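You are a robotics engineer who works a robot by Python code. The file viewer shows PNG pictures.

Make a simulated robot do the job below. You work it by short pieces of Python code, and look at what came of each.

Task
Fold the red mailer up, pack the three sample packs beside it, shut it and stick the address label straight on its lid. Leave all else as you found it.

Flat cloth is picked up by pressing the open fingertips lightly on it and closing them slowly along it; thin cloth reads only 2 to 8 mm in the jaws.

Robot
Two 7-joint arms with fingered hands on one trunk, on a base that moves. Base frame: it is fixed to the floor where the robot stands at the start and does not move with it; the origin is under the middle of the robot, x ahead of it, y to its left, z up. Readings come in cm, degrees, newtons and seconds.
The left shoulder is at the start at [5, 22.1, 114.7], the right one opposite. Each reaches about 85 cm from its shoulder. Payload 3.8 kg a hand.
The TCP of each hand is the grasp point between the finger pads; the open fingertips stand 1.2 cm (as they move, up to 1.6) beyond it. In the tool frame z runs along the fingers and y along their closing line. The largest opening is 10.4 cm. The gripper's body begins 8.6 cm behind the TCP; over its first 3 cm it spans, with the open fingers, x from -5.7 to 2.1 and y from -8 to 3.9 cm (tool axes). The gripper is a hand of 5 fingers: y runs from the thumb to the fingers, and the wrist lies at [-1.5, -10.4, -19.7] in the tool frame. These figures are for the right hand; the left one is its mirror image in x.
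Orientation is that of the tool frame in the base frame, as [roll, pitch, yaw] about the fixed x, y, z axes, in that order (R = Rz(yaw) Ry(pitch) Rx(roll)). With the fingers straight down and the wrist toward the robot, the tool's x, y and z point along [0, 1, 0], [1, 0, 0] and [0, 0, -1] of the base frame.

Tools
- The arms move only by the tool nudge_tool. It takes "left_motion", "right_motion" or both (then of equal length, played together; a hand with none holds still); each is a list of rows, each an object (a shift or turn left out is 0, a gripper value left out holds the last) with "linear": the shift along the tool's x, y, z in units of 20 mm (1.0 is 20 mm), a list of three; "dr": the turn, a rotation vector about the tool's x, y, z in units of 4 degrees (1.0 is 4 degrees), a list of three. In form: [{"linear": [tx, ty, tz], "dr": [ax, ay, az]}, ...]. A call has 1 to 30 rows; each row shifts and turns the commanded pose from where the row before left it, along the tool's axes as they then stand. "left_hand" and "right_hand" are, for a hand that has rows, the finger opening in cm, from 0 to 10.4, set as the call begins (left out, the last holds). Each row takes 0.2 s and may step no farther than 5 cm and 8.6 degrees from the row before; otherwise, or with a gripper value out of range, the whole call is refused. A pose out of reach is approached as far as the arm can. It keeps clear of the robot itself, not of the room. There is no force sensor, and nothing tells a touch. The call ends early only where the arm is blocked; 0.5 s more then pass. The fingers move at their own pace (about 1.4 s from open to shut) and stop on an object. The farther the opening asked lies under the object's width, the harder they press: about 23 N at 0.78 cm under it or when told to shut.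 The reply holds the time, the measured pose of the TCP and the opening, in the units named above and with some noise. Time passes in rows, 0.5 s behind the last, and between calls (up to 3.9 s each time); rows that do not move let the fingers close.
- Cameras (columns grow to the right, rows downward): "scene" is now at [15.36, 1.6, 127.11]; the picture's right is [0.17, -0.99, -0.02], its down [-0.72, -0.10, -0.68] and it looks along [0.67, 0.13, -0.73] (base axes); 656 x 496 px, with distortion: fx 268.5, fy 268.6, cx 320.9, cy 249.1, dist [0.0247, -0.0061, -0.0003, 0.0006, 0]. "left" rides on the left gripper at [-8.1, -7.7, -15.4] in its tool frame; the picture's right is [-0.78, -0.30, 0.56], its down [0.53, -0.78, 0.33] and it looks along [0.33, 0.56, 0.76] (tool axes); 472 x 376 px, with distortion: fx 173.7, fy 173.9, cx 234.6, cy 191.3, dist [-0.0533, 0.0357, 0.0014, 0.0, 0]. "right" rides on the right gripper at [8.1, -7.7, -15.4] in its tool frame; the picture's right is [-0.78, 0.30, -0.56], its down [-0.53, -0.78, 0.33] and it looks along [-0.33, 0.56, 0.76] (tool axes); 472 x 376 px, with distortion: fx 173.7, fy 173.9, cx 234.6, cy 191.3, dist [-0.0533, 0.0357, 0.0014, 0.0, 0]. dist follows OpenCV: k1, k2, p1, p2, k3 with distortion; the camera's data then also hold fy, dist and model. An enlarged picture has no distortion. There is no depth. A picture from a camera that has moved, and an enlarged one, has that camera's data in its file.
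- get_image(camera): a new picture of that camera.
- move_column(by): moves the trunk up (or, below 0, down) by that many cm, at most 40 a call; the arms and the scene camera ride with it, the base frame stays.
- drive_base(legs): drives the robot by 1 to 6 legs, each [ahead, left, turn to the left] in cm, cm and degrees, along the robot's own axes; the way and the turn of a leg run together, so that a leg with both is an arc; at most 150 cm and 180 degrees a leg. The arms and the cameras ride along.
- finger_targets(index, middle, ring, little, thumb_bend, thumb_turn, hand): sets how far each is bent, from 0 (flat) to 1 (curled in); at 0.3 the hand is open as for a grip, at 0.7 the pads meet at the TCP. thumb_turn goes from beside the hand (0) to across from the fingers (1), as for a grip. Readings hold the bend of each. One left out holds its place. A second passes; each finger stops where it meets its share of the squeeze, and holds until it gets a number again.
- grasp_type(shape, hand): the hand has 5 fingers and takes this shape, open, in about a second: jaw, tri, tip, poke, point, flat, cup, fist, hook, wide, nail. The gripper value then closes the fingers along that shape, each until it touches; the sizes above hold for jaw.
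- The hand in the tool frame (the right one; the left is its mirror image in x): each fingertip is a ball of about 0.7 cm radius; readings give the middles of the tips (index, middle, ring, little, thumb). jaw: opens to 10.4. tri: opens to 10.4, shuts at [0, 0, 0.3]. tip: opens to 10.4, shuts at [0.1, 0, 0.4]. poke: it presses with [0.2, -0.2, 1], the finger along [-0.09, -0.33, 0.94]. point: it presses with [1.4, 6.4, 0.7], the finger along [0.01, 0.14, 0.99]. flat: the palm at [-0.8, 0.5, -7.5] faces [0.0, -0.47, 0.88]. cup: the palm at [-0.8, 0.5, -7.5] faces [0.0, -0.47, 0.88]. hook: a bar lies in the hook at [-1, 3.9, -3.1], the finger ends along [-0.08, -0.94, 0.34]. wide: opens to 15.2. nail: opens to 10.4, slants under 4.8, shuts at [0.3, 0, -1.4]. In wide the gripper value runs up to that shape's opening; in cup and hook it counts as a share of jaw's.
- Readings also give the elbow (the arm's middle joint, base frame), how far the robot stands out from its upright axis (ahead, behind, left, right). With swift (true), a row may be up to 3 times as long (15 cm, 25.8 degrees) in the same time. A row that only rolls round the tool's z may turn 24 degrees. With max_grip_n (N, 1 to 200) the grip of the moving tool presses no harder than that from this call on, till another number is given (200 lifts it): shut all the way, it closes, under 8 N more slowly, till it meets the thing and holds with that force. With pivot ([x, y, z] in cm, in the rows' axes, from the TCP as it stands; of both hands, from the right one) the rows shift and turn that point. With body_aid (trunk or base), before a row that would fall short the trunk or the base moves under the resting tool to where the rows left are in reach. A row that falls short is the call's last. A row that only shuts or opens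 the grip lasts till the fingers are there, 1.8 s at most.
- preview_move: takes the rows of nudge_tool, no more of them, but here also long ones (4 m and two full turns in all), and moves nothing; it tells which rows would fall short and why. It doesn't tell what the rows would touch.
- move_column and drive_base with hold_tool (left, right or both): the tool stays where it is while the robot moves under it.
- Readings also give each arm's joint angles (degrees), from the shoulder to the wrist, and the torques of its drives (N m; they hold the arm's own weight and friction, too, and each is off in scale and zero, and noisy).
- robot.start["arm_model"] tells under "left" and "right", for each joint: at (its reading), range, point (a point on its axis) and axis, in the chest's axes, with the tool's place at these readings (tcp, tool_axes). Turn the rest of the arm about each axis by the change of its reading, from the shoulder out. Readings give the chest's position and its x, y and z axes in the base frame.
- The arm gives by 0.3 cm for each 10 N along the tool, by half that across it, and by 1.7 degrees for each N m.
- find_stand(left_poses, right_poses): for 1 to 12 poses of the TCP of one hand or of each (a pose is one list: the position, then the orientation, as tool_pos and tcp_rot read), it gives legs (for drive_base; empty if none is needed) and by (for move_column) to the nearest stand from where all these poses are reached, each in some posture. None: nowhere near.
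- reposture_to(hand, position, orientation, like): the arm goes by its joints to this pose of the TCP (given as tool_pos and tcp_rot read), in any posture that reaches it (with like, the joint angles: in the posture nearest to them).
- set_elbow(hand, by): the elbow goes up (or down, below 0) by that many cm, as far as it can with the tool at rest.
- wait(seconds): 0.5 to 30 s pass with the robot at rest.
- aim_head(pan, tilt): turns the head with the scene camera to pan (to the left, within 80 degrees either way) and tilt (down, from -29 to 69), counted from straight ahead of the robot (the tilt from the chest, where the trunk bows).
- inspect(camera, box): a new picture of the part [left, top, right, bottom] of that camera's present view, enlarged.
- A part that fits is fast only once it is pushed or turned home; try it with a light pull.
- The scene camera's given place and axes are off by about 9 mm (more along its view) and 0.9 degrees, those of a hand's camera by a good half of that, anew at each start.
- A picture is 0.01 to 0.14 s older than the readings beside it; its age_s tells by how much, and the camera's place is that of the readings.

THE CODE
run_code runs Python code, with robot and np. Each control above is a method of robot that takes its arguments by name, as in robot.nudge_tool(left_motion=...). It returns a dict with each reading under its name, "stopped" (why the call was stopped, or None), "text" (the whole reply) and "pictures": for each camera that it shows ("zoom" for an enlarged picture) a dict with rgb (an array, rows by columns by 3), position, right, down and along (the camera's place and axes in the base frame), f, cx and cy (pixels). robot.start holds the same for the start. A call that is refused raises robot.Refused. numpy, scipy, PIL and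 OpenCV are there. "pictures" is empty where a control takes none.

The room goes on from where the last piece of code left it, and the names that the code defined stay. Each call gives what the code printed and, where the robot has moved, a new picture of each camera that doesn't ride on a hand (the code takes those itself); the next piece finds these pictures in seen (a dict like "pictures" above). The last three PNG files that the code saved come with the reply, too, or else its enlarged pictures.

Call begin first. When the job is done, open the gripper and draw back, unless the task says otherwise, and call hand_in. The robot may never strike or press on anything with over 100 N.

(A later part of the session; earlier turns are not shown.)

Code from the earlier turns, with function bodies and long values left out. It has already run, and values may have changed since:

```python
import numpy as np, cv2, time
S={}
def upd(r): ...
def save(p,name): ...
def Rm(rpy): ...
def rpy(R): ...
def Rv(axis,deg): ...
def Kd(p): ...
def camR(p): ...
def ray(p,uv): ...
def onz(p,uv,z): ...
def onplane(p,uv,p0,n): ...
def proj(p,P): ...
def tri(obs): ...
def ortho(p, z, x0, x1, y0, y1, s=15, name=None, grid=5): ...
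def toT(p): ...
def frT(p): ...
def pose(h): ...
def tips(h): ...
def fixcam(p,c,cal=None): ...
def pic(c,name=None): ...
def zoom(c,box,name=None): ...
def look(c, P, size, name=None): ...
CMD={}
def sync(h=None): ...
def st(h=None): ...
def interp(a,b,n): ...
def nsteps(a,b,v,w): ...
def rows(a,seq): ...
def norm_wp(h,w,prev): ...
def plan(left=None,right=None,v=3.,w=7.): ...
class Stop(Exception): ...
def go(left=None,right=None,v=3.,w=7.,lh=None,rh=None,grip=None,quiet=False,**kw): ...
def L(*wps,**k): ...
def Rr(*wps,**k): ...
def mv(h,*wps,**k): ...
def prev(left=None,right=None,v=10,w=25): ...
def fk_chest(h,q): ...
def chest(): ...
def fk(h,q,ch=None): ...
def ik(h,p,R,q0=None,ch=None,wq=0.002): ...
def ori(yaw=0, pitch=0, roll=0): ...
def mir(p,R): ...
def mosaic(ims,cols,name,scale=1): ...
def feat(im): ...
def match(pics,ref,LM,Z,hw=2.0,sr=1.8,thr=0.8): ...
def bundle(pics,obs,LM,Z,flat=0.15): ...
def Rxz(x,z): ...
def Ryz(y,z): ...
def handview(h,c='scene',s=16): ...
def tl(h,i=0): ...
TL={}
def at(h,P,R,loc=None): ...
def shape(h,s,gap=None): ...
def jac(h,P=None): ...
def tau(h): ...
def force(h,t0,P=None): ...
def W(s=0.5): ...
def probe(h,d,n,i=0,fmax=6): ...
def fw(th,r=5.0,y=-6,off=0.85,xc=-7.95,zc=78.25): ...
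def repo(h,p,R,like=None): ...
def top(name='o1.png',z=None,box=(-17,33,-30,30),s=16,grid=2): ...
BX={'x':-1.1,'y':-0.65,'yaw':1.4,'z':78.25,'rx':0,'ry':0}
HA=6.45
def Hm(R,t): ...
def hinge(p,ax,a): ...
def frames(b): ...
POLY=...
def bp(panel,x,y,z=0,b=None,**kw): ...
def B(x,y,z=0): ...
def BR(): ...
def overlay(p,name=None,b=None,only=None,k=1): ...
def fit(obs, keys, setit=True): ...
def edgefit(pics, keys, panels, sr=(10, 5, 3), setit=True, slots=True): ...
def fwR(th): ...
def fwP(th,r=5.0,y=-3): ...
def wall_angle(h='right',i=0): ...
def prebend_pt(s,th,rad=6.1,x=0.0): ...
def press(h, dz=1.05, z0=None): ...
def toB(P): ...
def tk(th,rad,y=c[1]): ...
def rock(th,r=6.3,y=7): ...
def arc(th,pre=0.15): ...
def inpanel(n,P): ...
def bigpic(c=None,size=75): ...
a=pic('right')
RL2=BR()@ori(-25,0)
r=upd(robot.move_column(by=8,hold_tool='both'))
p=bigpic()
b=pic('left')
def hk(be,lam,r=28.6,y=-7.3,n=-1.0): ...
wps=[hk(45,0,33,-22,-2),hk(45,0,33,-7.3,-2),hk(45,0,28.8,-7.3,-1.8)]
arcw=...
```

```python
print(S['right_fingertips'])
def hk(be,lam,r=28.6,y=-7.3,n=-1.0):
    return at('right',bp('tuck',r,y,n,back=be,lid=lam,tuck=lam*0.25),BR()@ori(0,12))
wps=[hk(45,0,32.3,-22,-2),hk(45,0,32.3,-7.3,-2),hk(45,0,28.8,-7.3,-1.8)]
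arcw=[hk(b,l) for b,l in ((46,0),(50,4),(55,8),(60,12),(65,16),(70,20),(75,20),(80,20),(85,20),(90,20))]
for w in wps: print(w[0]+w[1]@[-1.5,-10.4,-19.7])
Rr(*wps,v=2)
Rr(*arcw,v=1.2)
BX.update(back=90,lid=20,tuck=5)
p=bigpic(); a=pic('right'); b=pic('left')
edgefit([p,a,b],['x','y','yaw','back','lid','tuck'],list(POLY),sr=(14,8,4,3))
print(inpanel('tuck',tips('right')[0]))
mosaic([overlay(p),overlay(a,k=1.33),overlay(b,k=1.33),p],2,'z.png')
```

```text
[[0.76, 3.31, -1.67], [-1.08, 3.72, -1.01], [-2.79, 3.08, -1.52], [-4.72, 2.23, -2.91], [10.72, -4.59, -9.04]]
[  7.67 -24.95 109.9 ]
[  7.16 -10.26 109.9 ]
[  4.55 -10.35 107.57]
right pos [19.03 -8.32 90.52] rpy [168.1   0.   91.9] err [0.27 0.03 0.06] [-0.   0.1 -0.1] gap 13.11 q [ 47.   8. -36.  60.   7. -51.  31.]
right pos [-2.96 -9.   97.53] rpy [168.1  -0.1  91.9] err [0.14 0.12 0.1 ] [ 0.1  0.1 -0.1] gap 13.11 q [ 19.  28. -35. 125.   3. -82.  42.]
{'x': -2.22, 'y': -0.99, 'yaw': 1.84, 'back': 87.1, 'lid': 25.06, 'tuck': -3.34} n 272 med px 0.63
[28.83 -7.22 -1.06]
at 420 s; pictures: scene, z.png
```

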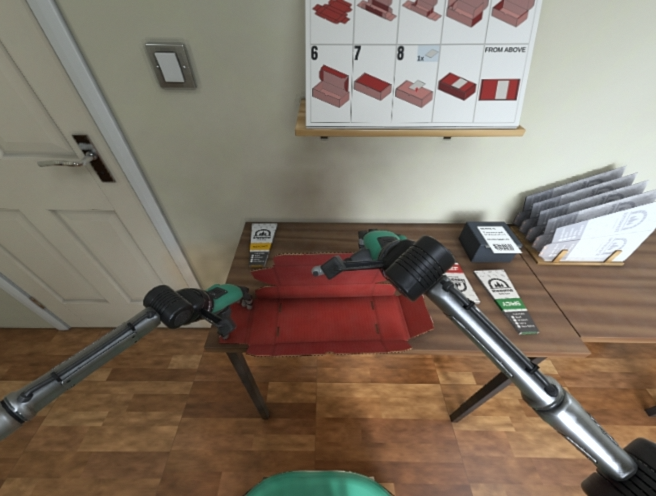

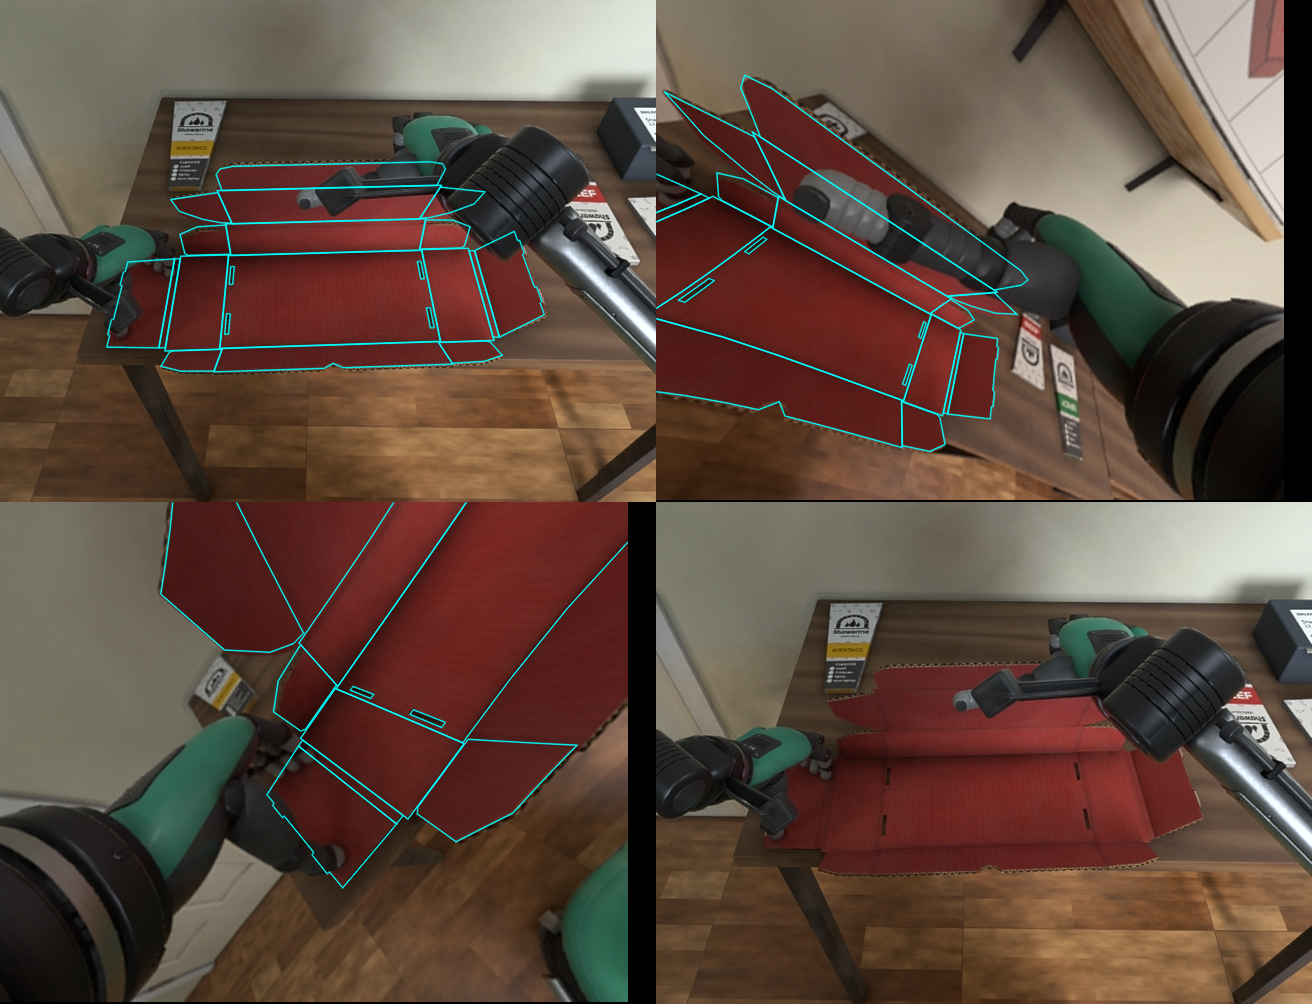

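```python
Rr(*[hk(b,20) for b in (95,100,105,110,114,117)],v=1.2)
BX.update(back=114,lid=24,tuck=0)
p=bigpic(); a=pic('right'); b=pic('left')
edgefit([p,a,b],['back','lid'],['lid','tuck','wingR','wingL','earBR','earBL'],sr=(14,8,4,3))
m1=overlay(b,k=1.33)
Rr(*[hk(b,l) for b,l in ((112,16),(107,12),(102,8),(97,4),(92,0),(86,0),(80,0))],v=1.2)
BX.update(back=90,lid=0,tuck=0)
p=bigpic(); a=pic('right'); b=pic('left')
edgefit([p,a,b],['back','lid'],['lid','tuck','wingR','wingL','earBR','earBL'],sr=(20,14,8,4,3))
mosaic([overlay(p),overlay(a,k=1.33),overlay(b,k=1.33),m1],2,'z.png'); print(inpanel('tuck',tips('right')[0]))
```

```text
right pos [-12.23  -9.39  93.13] rpy [168.    0.1  92. ] err [ 0.2  -0.01  0.22] [-0.1 -0.   0.2] gap 13.11 q [  2.  37. -39. 137.  -9. -78.  51.]
{'back': 117.85, 'lid': 18.95} n 92 med px 0.75
right pos [ 6.46 -8.54 97.59] rpy [168.3   0.2  91.9] err [0.04 0.24 0.02] [-0.2  0.3  0.1] gap 13.11 q [ 32.  21. -35. 104.   6. -76.  37.]
{'back': 80.41, 'lid': 7.44} n 112 med px 0.52
[28.32 -7.05 -3.26]
at 427 s; pictures: scene, z.png
```

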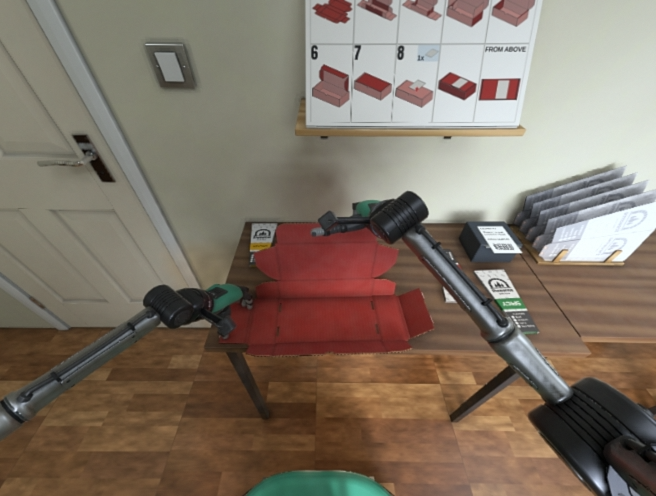

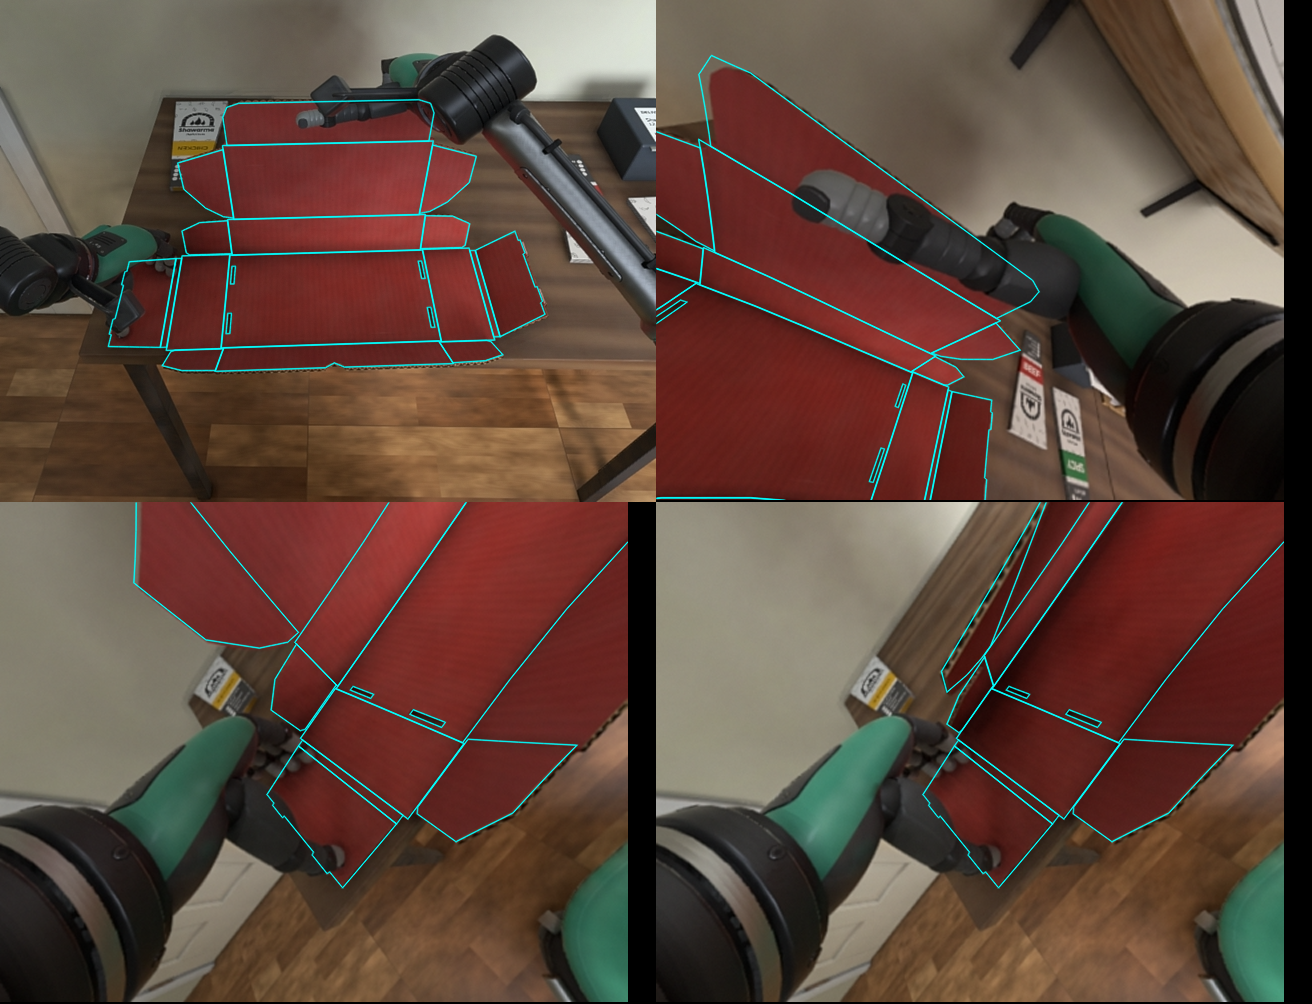

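```python
seq=[hk(b,l) for b,l in ((86,2),(92,6),(98,10),(104,14),(110,18),(115,20),(120,20),(124,20),(127,20))]
prev(right=seq)
Rr(*seq,v=1.5); W(2)
b0=pic('left')
Rr(*[hk(b,l) for b,l in ((122,17),(116,14),(110,10),(104,7),(98,4),(92,2),(86,2))],v=1.2)
Rr(hk(86,2,33,n=-1.5),v=1)
Rr((CMD['right'][0]+[0,-14,2],BR()@ori(10,12)),([0,-30,95],ori(50,10)),v=3)
BX.update(back=88,lid=5,tuck=0)
p=bigpic(); a=pic('right'); b=pic('left')
edgefit([p,a,b],['back','lid','tuck'],['lid','tuck','wingR','wingL','earBR','earBL'],sr=(20,14,8,4,3))
mosaic([overlay(p),overlay(a,k=1.33),overlay(b,k=1.33),b0],2,'z.png')
```

```text
every row is in reach
right fingertips at the last pose, as now bent (base frame): [[40.7, 11.3, 92.7], [42.0, 9.7, 92.1], [42.0, 7.9, 92.5], [41.6, 5.7, 93.7], [28.3, 16.8, 98.1]]
right pos [-15.27  -9.49  90.48] rpy [168.2   0.2  91.9] err [-0.11 -0.02  0.26] [-0.2  0.2  0.1] gap 13.11 q [ -4.  40. -41. 138. -15. -75.  55.]
right pos [ 3.67 -8.9  98.22] rpy [168.2   0.1  92. ] err [ 0.11 -0.03  0.19] [-0.1  0.2  0.2] gap 13.11 q [ 29.  24. -35. 111.   6. -79.  38.]
right pos [  4.27  -8.7  102.47] rpy [168.2   0.2  91.9] err [0.11 0.15 0.06] [-0.2  0.2  0.1] gap 13.11 q [ 33.  22. -33. 112.   9. -84.  36.]
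right pos [ -0.05 -30.03  95.15] rpy [169.7   0.2 140.1] err [-0.05 -0.03  0.15] [ 0.1 -0.3  0.1] gap 13.11 q [ 16.  50.  -7.  93.  85. -67. -48.]
{'back': 108.9, 'lid': -20.47, 'tuck': -149.77} n 95 med px 0.31
at 442 s; pictures: scene, z.png
```

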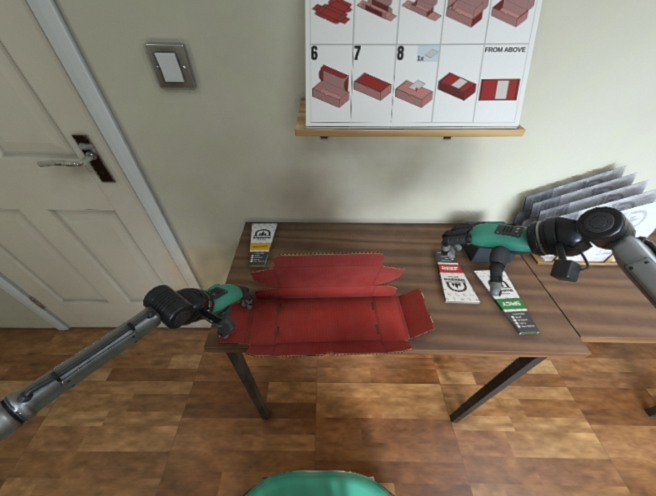

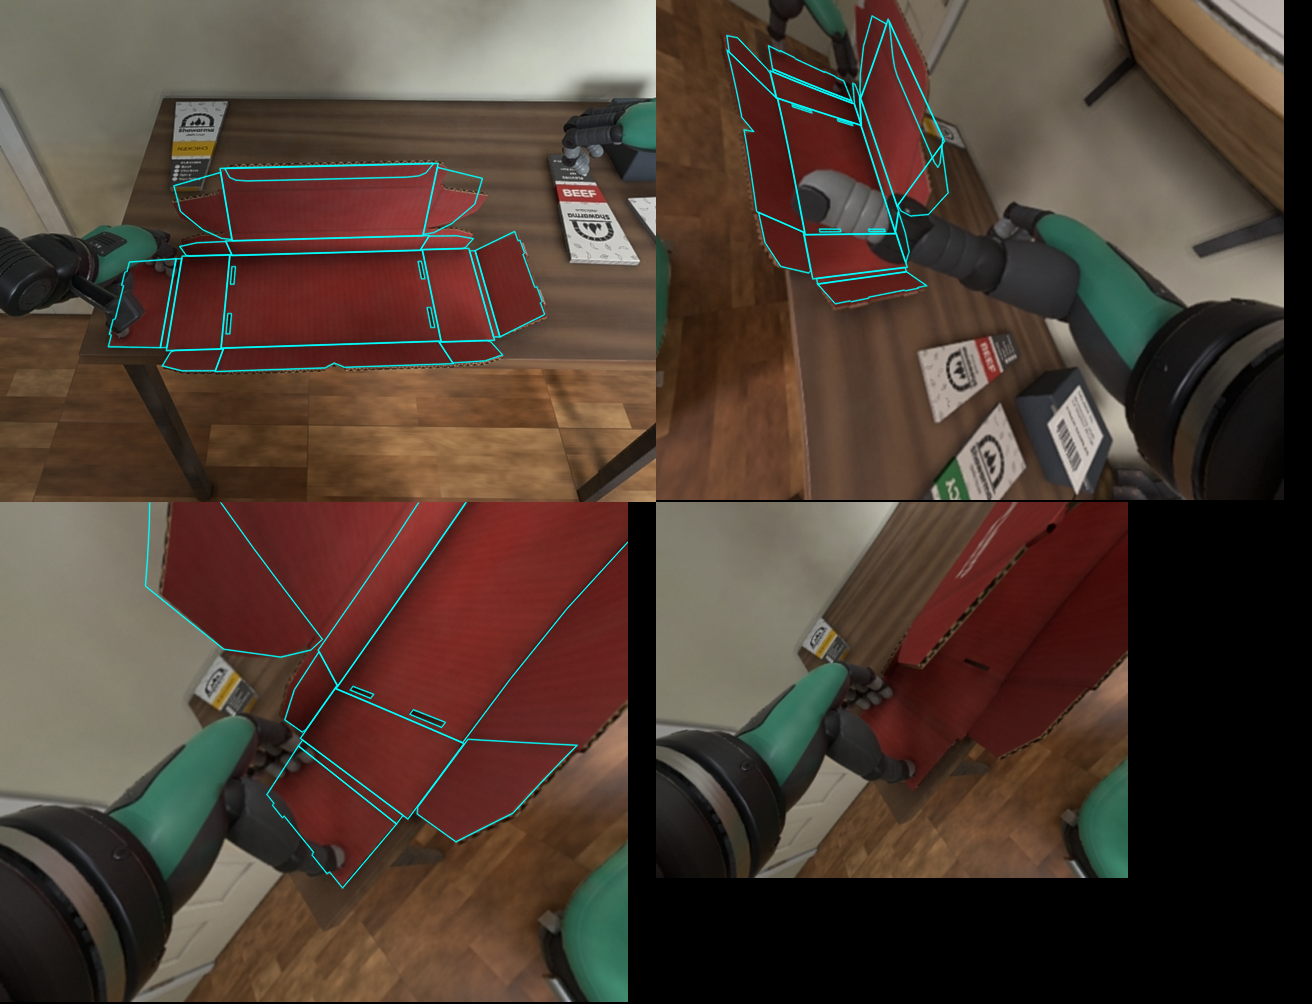

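```python
BX.update(back=100,lid=5,tuck=0)
edgefit([p,a,b],['back','lid'],['lid','tuck','wingR','wingL','earBR','earBL'],sr=(10,8,4,3))
mosaic([overlay(p),overlay(a,k=1.33),overlay(b,k=1.33),p],2,'z.png')
```

```text
{'back': 100.64, 'lid': 6.97} n 115 med px 0.44
at 442 s; pictures: z.png
```

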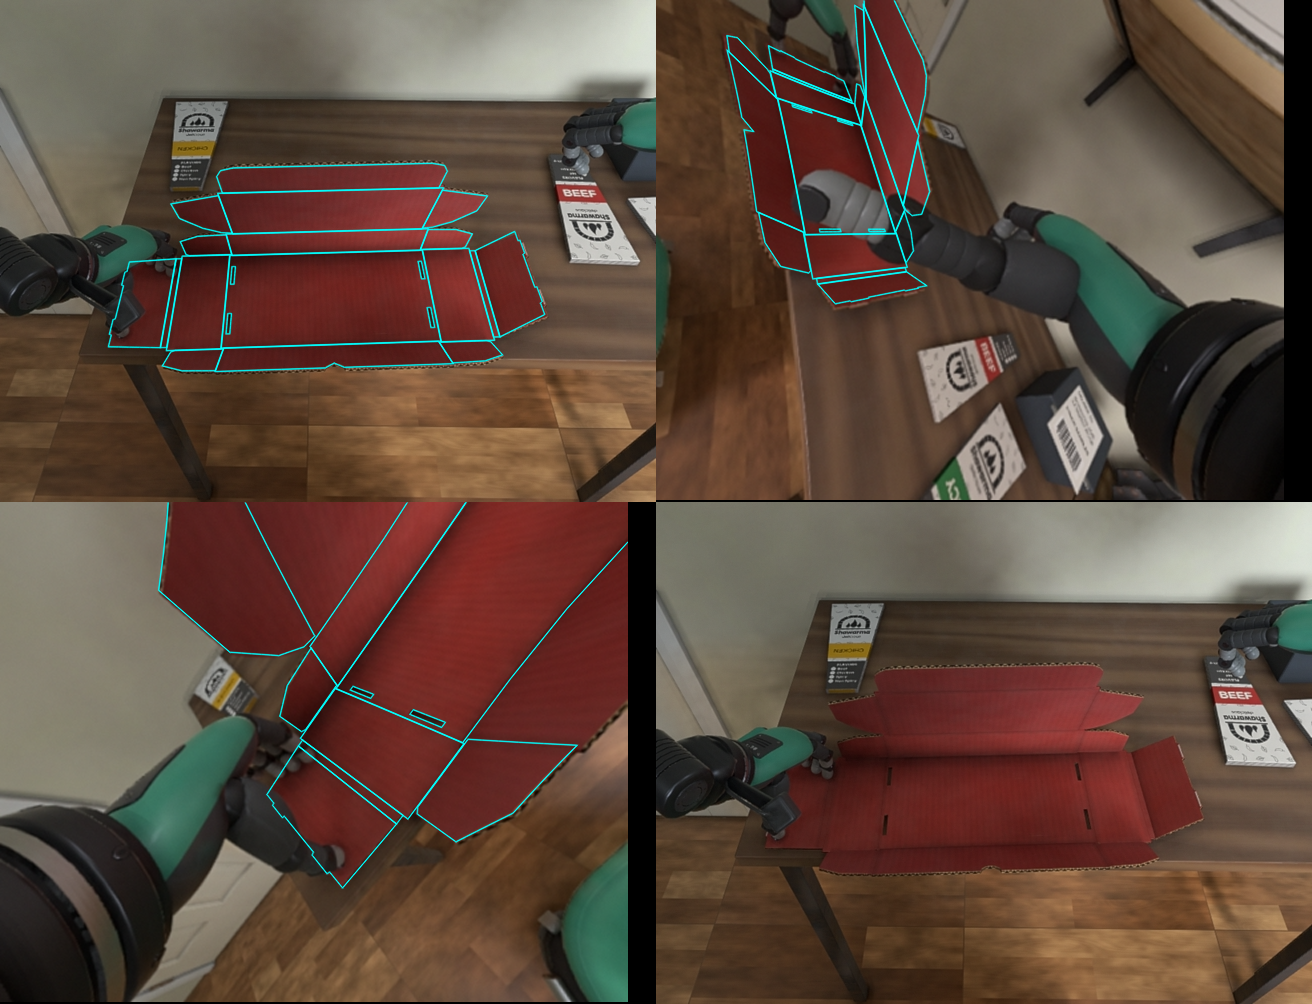

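```python
Rr(([-12,-24,98],ori(30,30)))
shape('right','point')
Rq=BR()@ori(25,40)
def pb(be,lam,u=24.2,y=-5): return at('right',bp('lid',u,y,0.85,back=be,lid=lam),Rq)
prev(right=[pb(112,7),pb(100,7),pb(80,-8)])
Rr(pb(112,7),v=2.5)
Rr(pb(100,7),pb(93,2),pb(86,-3),pb(79,-8),v=1); W(2)
BX.update(back=79,lid=-8)
p=bigpic(); a=pic('right'); b=pic('left')
edgefit([p,a,b],['back','lid'],['lid','tuck','wingR','wingL','earBR','earBL'],sr=(10,8,4,3))
Rr(pb(86,-3),pb(93,2),pb(108,7),v=1.5); W(1)
BX.update(back=91,lid=3)
p=bigpic(); a=pic('right'); b=pic('left')
edgefit([p,a,b],['back','lid'],['lid','tuck','wingR','wingL','earBR','earBL'],sr=(10,8,4,3))
mosaic([overlay(p),overlay(a,k=1.33),overlay(b,k=1.33),p],2,'z.png')
```

```text
right pos [-11.72 -23.89  98.23] rpy [149.7  -0.  119.8] err [0.28 0.11 0.23] [ 0.1 -0.3 -0.2] gap 13.11 q [-35.  33.  23. 135.  71. -40. -32.]
right point [[1.44, 6.34, 0.03], [-0.9, -0.73, -5.81], [-2.43, -1.0, -6.21], [-3.72, -0.95, -6.68], [1.8, 3.1, -2.68]] 9.59
every row is in reach
right fingertips at the last pose, as now bent (base frame): [[58.8, 21.4, 95.7], [54.4, 13.1, 95.6], [55.3, 11.6, 95.7], [55.9, 10.6, 96.1], [55.7, 18.5, 95.7]]
right pos [-7.75 -9.76 89.69] rpy [140.2   0.4 116.6] err [ 0.21 -0.21  0.05] [-0.4 -0.  -0.2] gap 9.59 q [-24.  15.  -8. 121.  46. -20. -38.]
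right pos [ 4.88 -9.15 91.41] rpy [139.9   0.  116.8] err [ 0.08 -0.01 -0.07] [ 0.  -0.1 -0. ] gap 9.59 q [  2.  12. -11. 102.  44. -26. -33.]
{'back': 74.83, 'lid': -2.77} n 142 med px 1.03
right pos [-6.76 -9.29 90.15] rpy [139.9   0.1 116.7] err [ 0.11  0.22 -0.06] [-0.  -0.1 -0.1] gap 9.59 q [-22.  17. -10. 121.  42. -19. -32.]
{'back': 82.2, 'lid': 3.87} n 142 med px 0.8
at 457 s; pictures: scene, z.png
```

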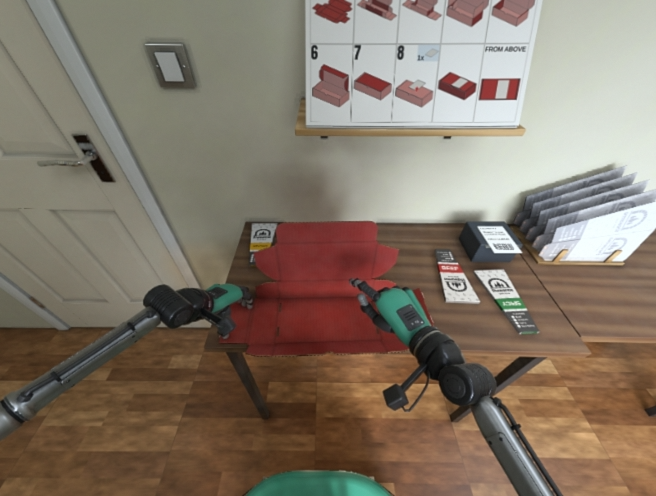

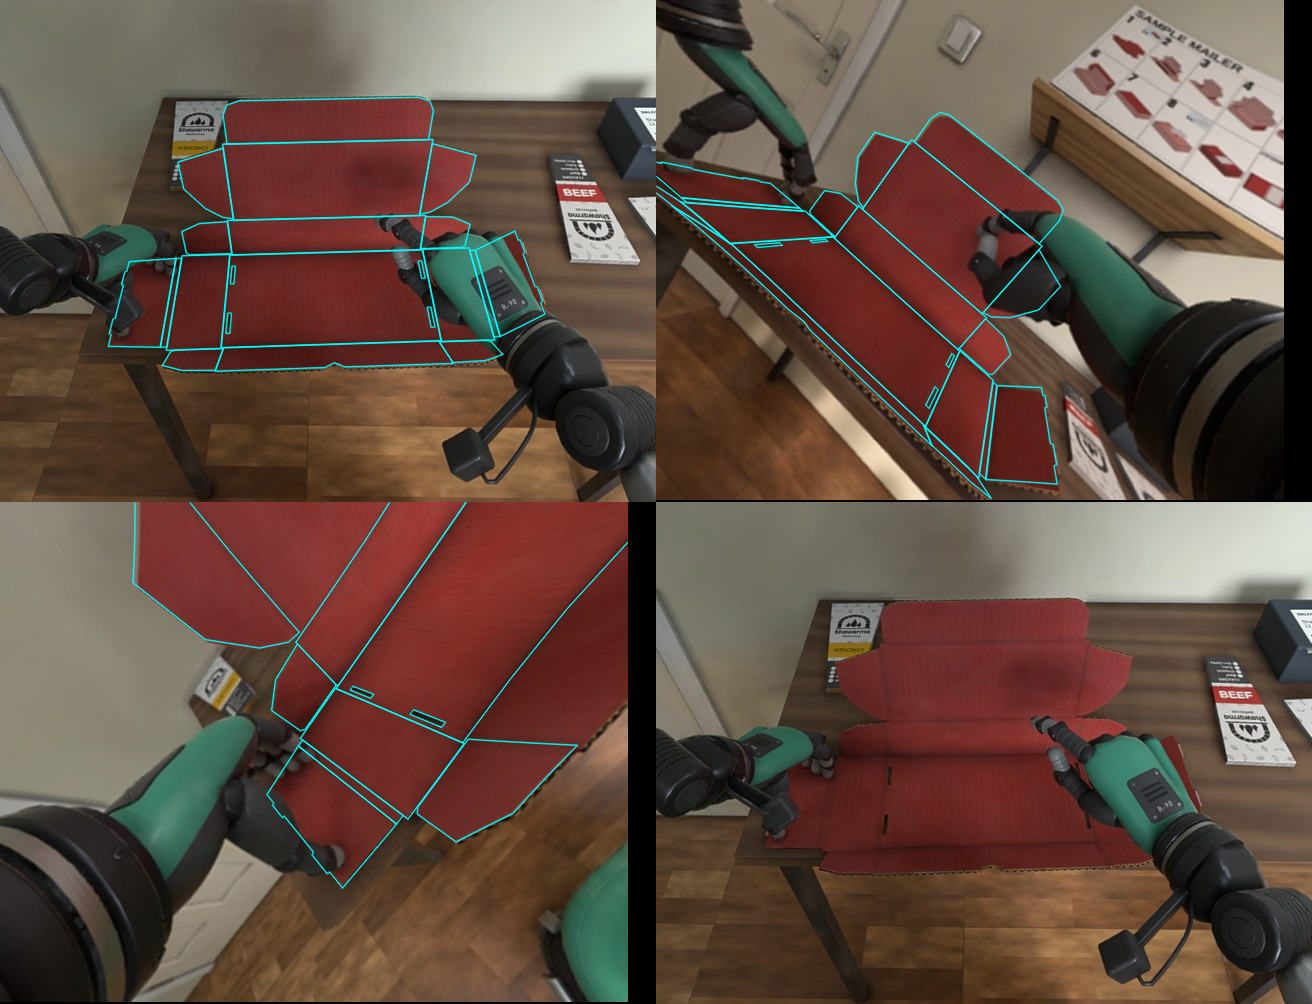

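```python
def fwR(th): return BR()@ori(35,np.interp(th,[30,90,135],[52,40,28]))
def fwP(th,r=5.0,y=-3): return bp('front',-HA-r,y,-0.85,front=th)
Rr(at('right',B(-15,-8,12),fwR(90)),v=2.5)
L(CMD['left'][0]+[0,0,3],v=1)
RLh=BR()@ori(-80,0)
L((B(-3,20,12),BR()@ori(-45,0)),(B(-1.5,2,11),RLh),(B(-0.8,-1.5,3),RLh),lh=10.4)
press('left',1.1); print([toB(t) for t in tips('left')[[0,1,2,4]]])
wps=[at('right',B(-15,-6,3),fwR(30))]+[at('right',fwP(t),fwR(t)) for t in range(35,121,12)]
prev(right=wps)
```

```text
right pos [-19.99 -13.68  86.21] rpy [139.7   0.1 126.8] err [ 0.01 -0.14  0.01] [ 0.1 -0.3 -0. ] gap 9.59 q [-39.  61. -20. 124.  57.  19. -27.]
left pos [-3.31 21.51 81.29] rpy [179.9   0.1  66.4] err [-0.08 -0.05 -0.08] [-0.1 -0.1  0.1] gap 7.42 q [ 16.  48. -37. 103.  37. -48.  14.]
left pos [-3.06 -2.47 81.37] rpy [-179.8    0.2   12.1] err [-0.09  0.05  0.12] [0.2 0.2 0.3] gap 9.66 q [ 41.  17. -56.  76.  63. -58. -41.]
press [ -1.32  -1.41 -13.95] [-2.25 -8.57 78.97 -0.62 -8.04 79.06 -4.16  3.18 78.9 ]
[array([-0.27, -7.57,  0.72]), array([ 1.38, -7.1 ,  0.81]), array([ 2.99, -7.05,  1.09]), array([-1.8 ,  4.23,  0.65])]
every row is in reach
right fingertips at the last pose, as now bent (base frame): [[44.1, 17.3, 83.0], [41.4, 8.5, 84.3], [42.5, 7.2, 84.4], [43.4, 6.4, 84.9], [41.6, 14.0, 83.6]]
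at 466 s; pictures: scene
```

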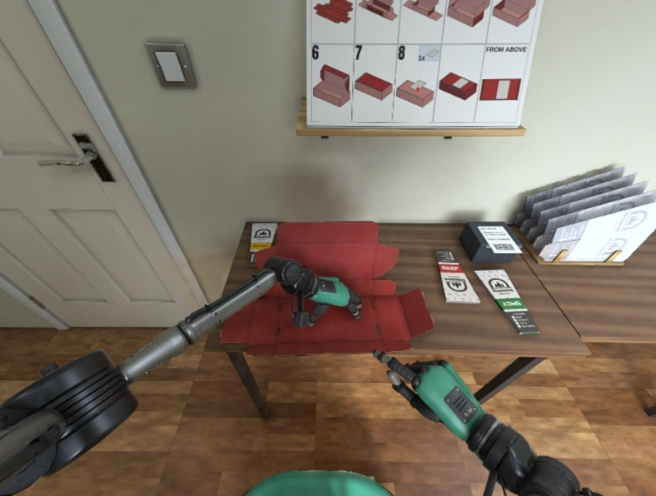

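```python
L(CMD['left'][0]+[0,0,-0.25],quiet=True)
Rr(wps[0],v=2)
Rr(*[at('right',fwP(t),fwR(t)) for t in list(range(33,118,7))+[120]],v=0.8); print(wall_angle())
W(1)
Rr(*[at('right',fwP(t),fwR(110)) for t in (110,100,90,80)],at('right',B(-11,-5,7),fwR(110)),v=1)
BX.update(front=90)
p=bigpic(size=60); a=pic('right'); b=pic('left')
edgefit([p,a,b],['x','y','yaw','front','back','lid'],list(POLY),sr=(10,8,4,3))
mosaic([overlay(p),overlay(a,k=1.33),overlay(b,k=1.33),p],2,'z.png')
```

```text
right pos [-19.46 -10.91  76.08] rpy [127.9   0.3 126.7] err [-0.16  0.07 -0.19] [-0.2 -0.3 -0.1] gap 9.59 q [-15.  46. -47.  91.  34.  44. -10.]
right pos [-10.45  -8.62  79.93] rpy [147.9   0.3 127. ] err [-0.18 -0.1   0.26] [-0.2 -0.3  0.2] gap 0.0 q [-11.  40. -31. 106.  41.  -5. -16.]
(np.float64(116.13110433978215), np.float64(5.751081772826745))
right pos [-16.26 -10.75  81.87] rpy [145.4   0.4 126.9] err [ 0.13 -0.12  0.2 ] [-0.4 -0.2  0.1] gap 9.58 q [-27.  45. -24. 116.  40.   2. -17.]
{'x': -2.3, 'y': -1.19, 'yaw': 1.78, 'front': 82.97, 'back': 79.76, 'lid': 6.69} n 457 med px 0.68
at 480 s; pictures: scene, z.png
```

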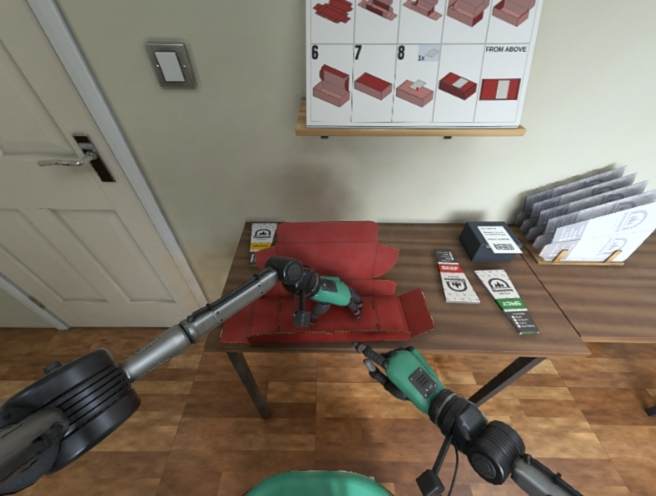

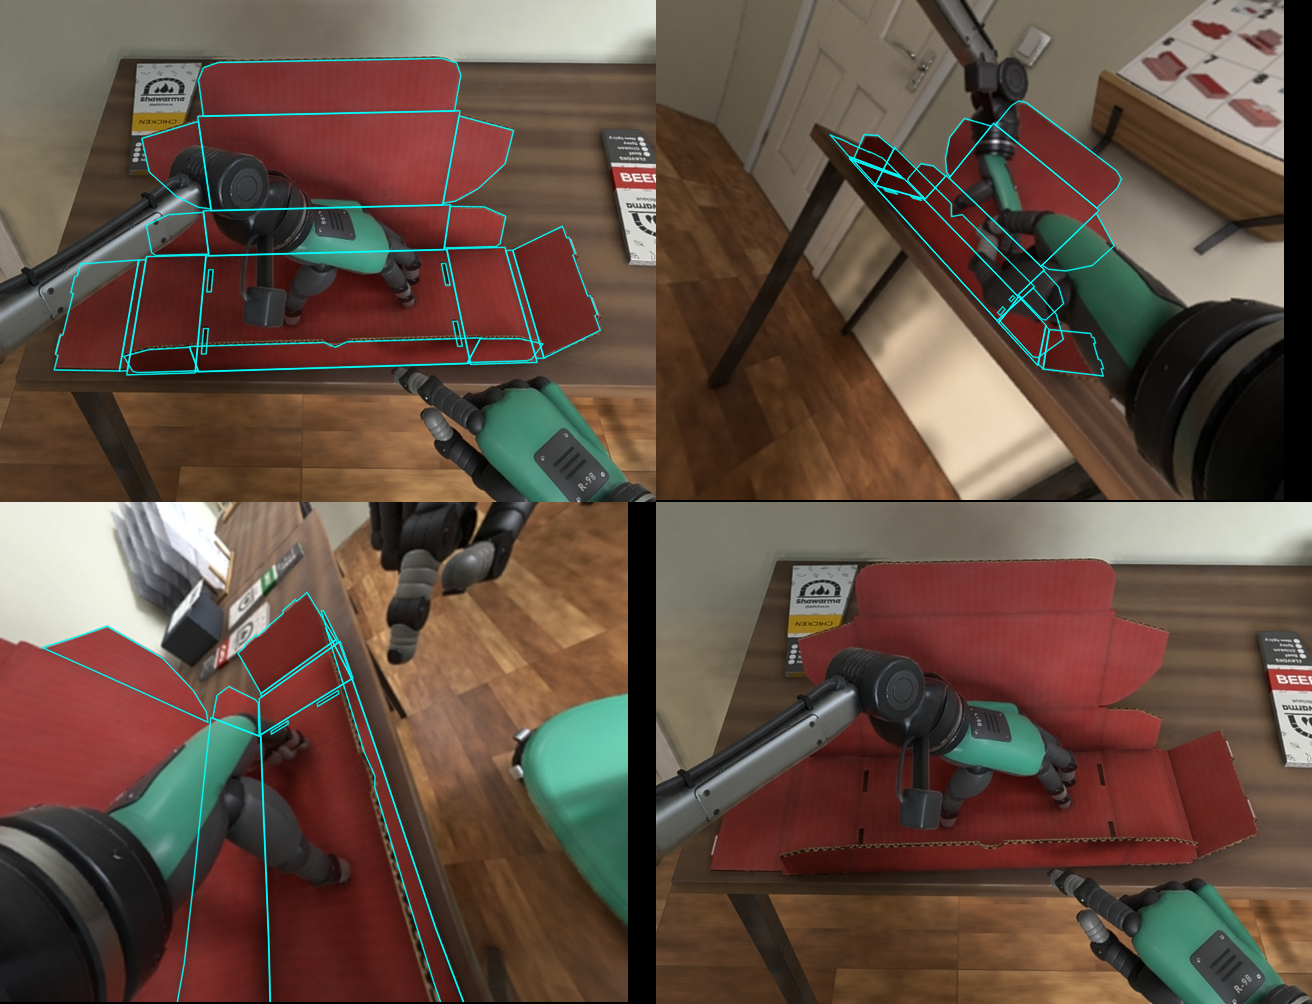

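```python
Rr(at('right',fwP(80,4.6),fwR(100)),v=1.5)
Rr(*[at('right',fwP(t,4.6),fwR(t)) for t in (90,98,106,113,120,127)],v=0.8); print(wall_angle())
W(1)
Rr(*[at('right',fwP(t,4.8),fwR(110)) for t in (115,105,95,83)],at('right',B(-12,-8,7),fwR(110)),v=1)
def btop(p,z,box=(-10,10,-21,21),s=24,name=None,grid=1):
    # top view in the box frame at height z over the base
    q=dict(p); A=BR().T; q['position']=A@(p['position']-B(0,0,0))
    for k in ('right','down','along'): q[k]=A@p[k]
    return ortho(q,z,*box,s=s,name=name,grid=grid)
p=look('scene',B(0,0,3),45); b=pic('left')
mosaic([btop(p,6.3,grid=2),btop(b,6.3,grid=2)],1,'z.png')
```

```text
right pos [-13.39  -8.55  78.8 ] rpy [142.9   0.2 126.8] err [ 0.09  0.07 -0.01] [-0.3  0.1  0. ] gap 9.58 q [-15.  42. -34. 105.  39.   8. -15.]
right pos [-10.11  -8.66  79.41] rpy [149.7   0.2 127.4] err [-0.    0.1   0.13] [-0.1 -0.3  0.6] gap 0.0 q [-10.  39. -31. 106.  43.  -7. -18.]
(np.float64(123.3765207105957), np.float64(4.657640685800353))
right pos [-17.27 -13.74  81.65] rpy [145.2   0.1 127. ] err [ 0.1   0.1  -0.02] [ 0.  -0.2  0.2] gap 0.0 q [-29.  54. -24. 116.  45.   9. -16.]
at 492 s; pictures: scene, z.png
```

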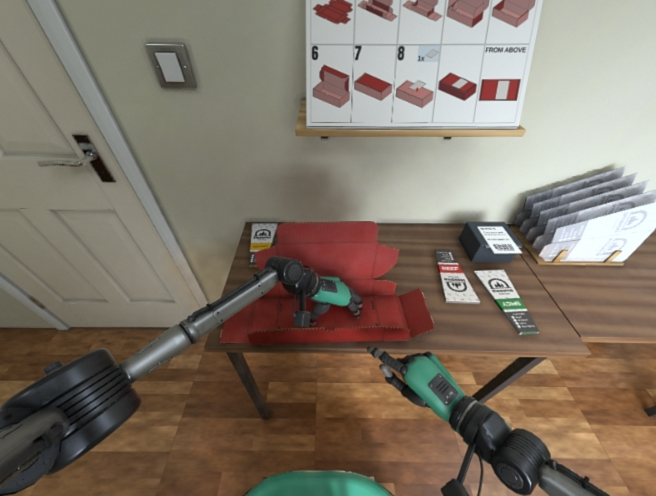

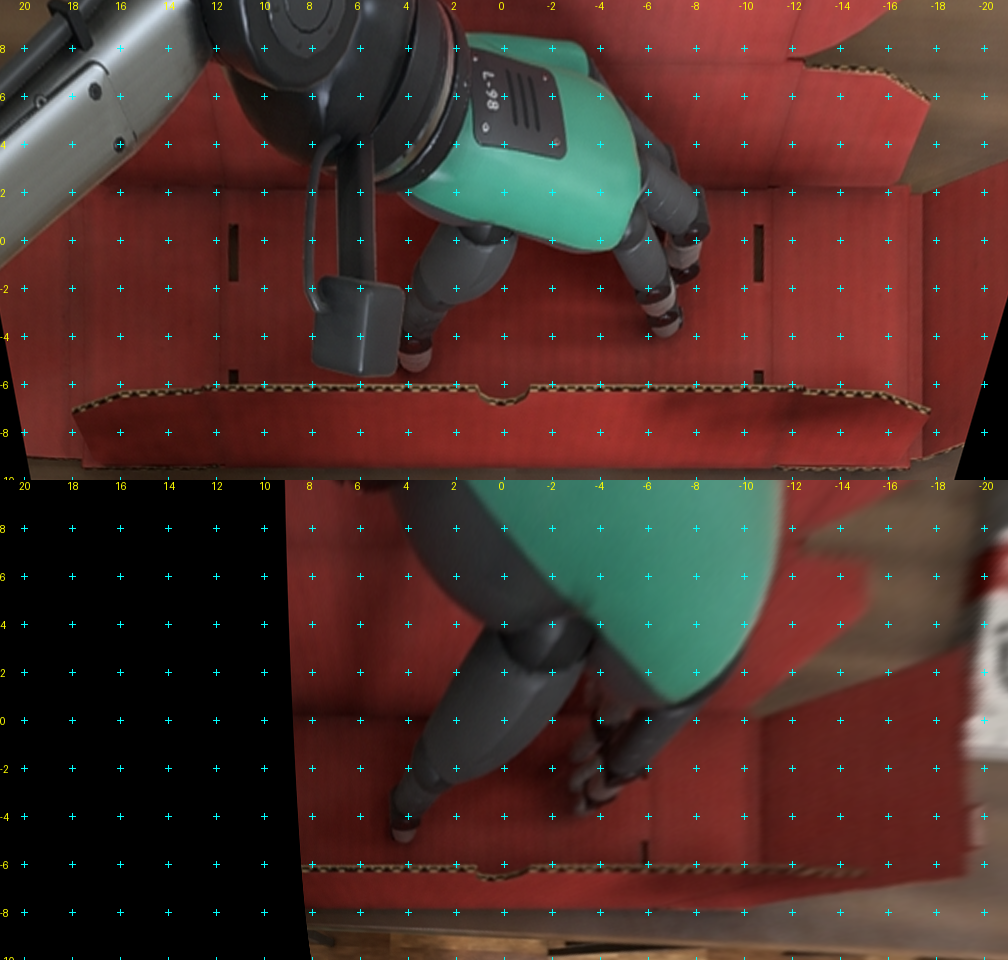

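```python
helper5=r'''
def chain(K,T,l=(4.7,2.6,1.6)):
    # planar finger from knuckle K to tip T (tool frame); DIP = 0.65*PIP bend
    d=np.linalg.norm((T-K)[1:]); best=None
    for b in np.radians(np.arange(0,112,2.)):
        an=np.array([0,b,b*1.7]); e=np.array([sum(l*np.cos(an)),sum(l*np.sin(an))]); er=abs(np.linalg.norm(e)-d)
        if best is None or er<best[0]: best=(er,an,e)
    _,an,e=best; a0=np.arctan2((T-K)[1],(T-K)[2])+np.arctan2(e[1],e[0]); P=[K]
    for i in range(2): P.append(P[-1]+np.array([(T[0]-K[0])*l[i]/sum(l),l[i]*np.sin(a0-an[i]),l[i]*np.cos(a0-an[i])]))
    return P+[T]
def spheres(h,ft=None):
    m=np.array([1,1,1.]) if h=='right' else np.array([-1,1,1.]); ft=np.array(S[h+'_fingertips'] if ft is None else ft,float)*m; out=[]
    def seg(a,b,ra,rb,n):
        k=max(2,int(np.linalg.norm(np.array(a)-b)/0.7)+1)
        for t in np.linspace(0,1,k): out.append((np.array(a)*(1-t)+np.array(b)*t,ra*(1-t)+rb*t,n))
    KN=np.array([(1.4,2.9,-8.3),(-0.7,3.3,-8.2),(-2.8,2.9,-8.3),(-4.8,2.5,-8.6)])
    for i,n in enumerate(['index','middle','ring','little']):
        c=chain(KN[i],ft[i]); seg(c[0],c[1],1,0.9,n+'1'); seg(c[1],c[2],0.85,0.75,n+'2'); seg(c[2],c[3],0.72,0.7,n+'3')
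        seg(KN[i]+[0,-0.5,-0.2],[KN[i][0]*0.85-0.2,-4.5,-11.8],1.25,1.4,'palm')
    b=np.array([1.0,-2.6,-9.6]); T=ft[4]; d=np.linalg.norm(T-b); u=(T-b)/d
    if T[0]<3: o=np.array([0,-1,0.4]) 
    else: o=np.array([1,-0.3,0.])
    o=o-u*(o@u); o/=np.linalg.norm(o); bl=np.sqrt(max(10.3**2-d*d,0))*0.47
    j1=b+u*d*0.36+o*bl*0.85; j2=b+u*d*0.76+o*bl*0.85
    seg(b,j1,1.5,1.2,'thumb1'); seg(j1,j2,1,0.9,'thumb2'); seg(j2,T,0.85,0.75,'thumb3')
    seg([-1.5,-6.5,-14.5],[-1.5,-10.4,-19.7],3.6,4.2,'wrist'); out.append((np.array([-1.5,-10.4,-19.7]),5.5,'wrist6'))
    out.append((np.array([8.6,-8.5,-16.5]),2.6,'cam')); seg([8.6,-8.5,-17.5],[1,-9,-18],1,1,'cam')
    return np.array([o[0]*m for o in out]),np.array([o[1] for o in out]),[o[2] for o in out]
def pdist(P,poly):
    poly=np.array(poly,float); a=poly; b=np.roll(poly,-1,0); Q=P[:,None,:2]
    t=np.clip(((Q-a)*(b-a)).sum(2)/((b-a)**2).sum(1),0,1); d=np.linalg.norm(Q-(a+t[...,None]*(b-a)),axis=2).min(1)
    ins=(((a[:,1]>Q[...,1])!=(b[:,1]>Q[...,1]))&(Q[...,0]<(b[:,0]-a[:,0])*(Q[...,1]-a[:,1])/(b[:,1]-a[:,1]+1e-12)+a[:,0])).sum(1)%2==1
    return np.hypot(np.where(ins,0,d),P[:,2])
def clear(h,w,sp=None,ign=(),thr=0.6,**kw):
    C,r,N=sp or spheres(h); P=w[0]+C@w[1].T; b=dict(BX); b.update(kw); F=frames(b); res={}
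    for n,poly in POLY.items():
        Fi=np.linalg.inv(F[n]); d=pdist(P@Fi[:3,:3].T+Fi[:3,3],poly)-r-0.15
        for i in np.where(d<thr)[0]:
            if any(N[i].startswith(a) and n.startswith(c) for a,c in ign): continue
            res[(N[i],n)]=min(res.get((N[i],n),9),d[i])
    for i in range(len(P)):
        if P[i,0]+r[i]>-10.2 and P[i,1]-r[i]<27.7 and P[i,2]-r[i]<78+thr and not any(N[i].startswith(a) and c=='table' for a,c in ign): res[(N[i],'table')]=min(res.get((N[i],'table'),9),P[i,2]-r[i]-78)
        d=np.linalg.norm([max(15.2-P[i,0],0),max(P[i,1]-5.6,0),max(116.5-P[i,2],0)])-r[i]
        if d<1.5: res[(N[i],'shelf')]=min(res.get((N[i],'shelf'),9),d)
        if P[i,0]+r[i]>36: res[(N[i],'wall')]=36.5-P[i,0]-r[i]
    return ' '.join('%s/%s %.1f'%(*k,v) for k,v in sorted(res.items(),key=lambda kv:kv[1])[:7])
def drawhand(p,h,im=None):
    C,r,N=spheres(h); w=pose(h); P=w[0]+C@w[1].T; im=p['rgb'].copy() if im is None else im
    for (u,v),rr,q in zip(proj(p,P),r,P):
        d=(q-p['position'])@p['along']
        if d>3: cv2.circle(im,(int(u),int(v)),int(rr/d*p['f']),(255,255,0),1)
    return im
'''
open('h5.py','w').write(helper5); exec(helper5)
BX.update(front=92.5,back=81,lid=5)
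Rr(([-14,-24,90],ori(45,15)))
upd(robot.finger_targets(thumb_bend=0.3,thumb_turn=0.0,hand='right')); W(1); print(S['right_fingertips'])
p=look('scene',pose('right')[0]+[-3,-3,8],40); b=look('left',pose('right')[0]+[-3,-3,8],45); pl_=look('scene',pose('left')[0]+[0,3,8],40)
mosaic([p,drawhand(p,'right'),drawhand(b,'right'),drawhand(pl_,'left')],2,'z.png')
```

```text
right pos [-13.93 -23.77  89.85] rpy [165.2   0.5 134.9] err [ 0.07  0.23 -0.15] [-0.5 -0.2 -0.1] gap 0.0 q [-31. 103. -12. 124.  65.   6.   5.]
[[1.32, 6.32, 0.05], [-0.9, -0.73, -5.81], [-2.43, -1.0, -6.21], [-3.72, -0.95, -6.68], [8.97, -4.82, -3.9]]
at 502 s; pictures: scene, z.png
```

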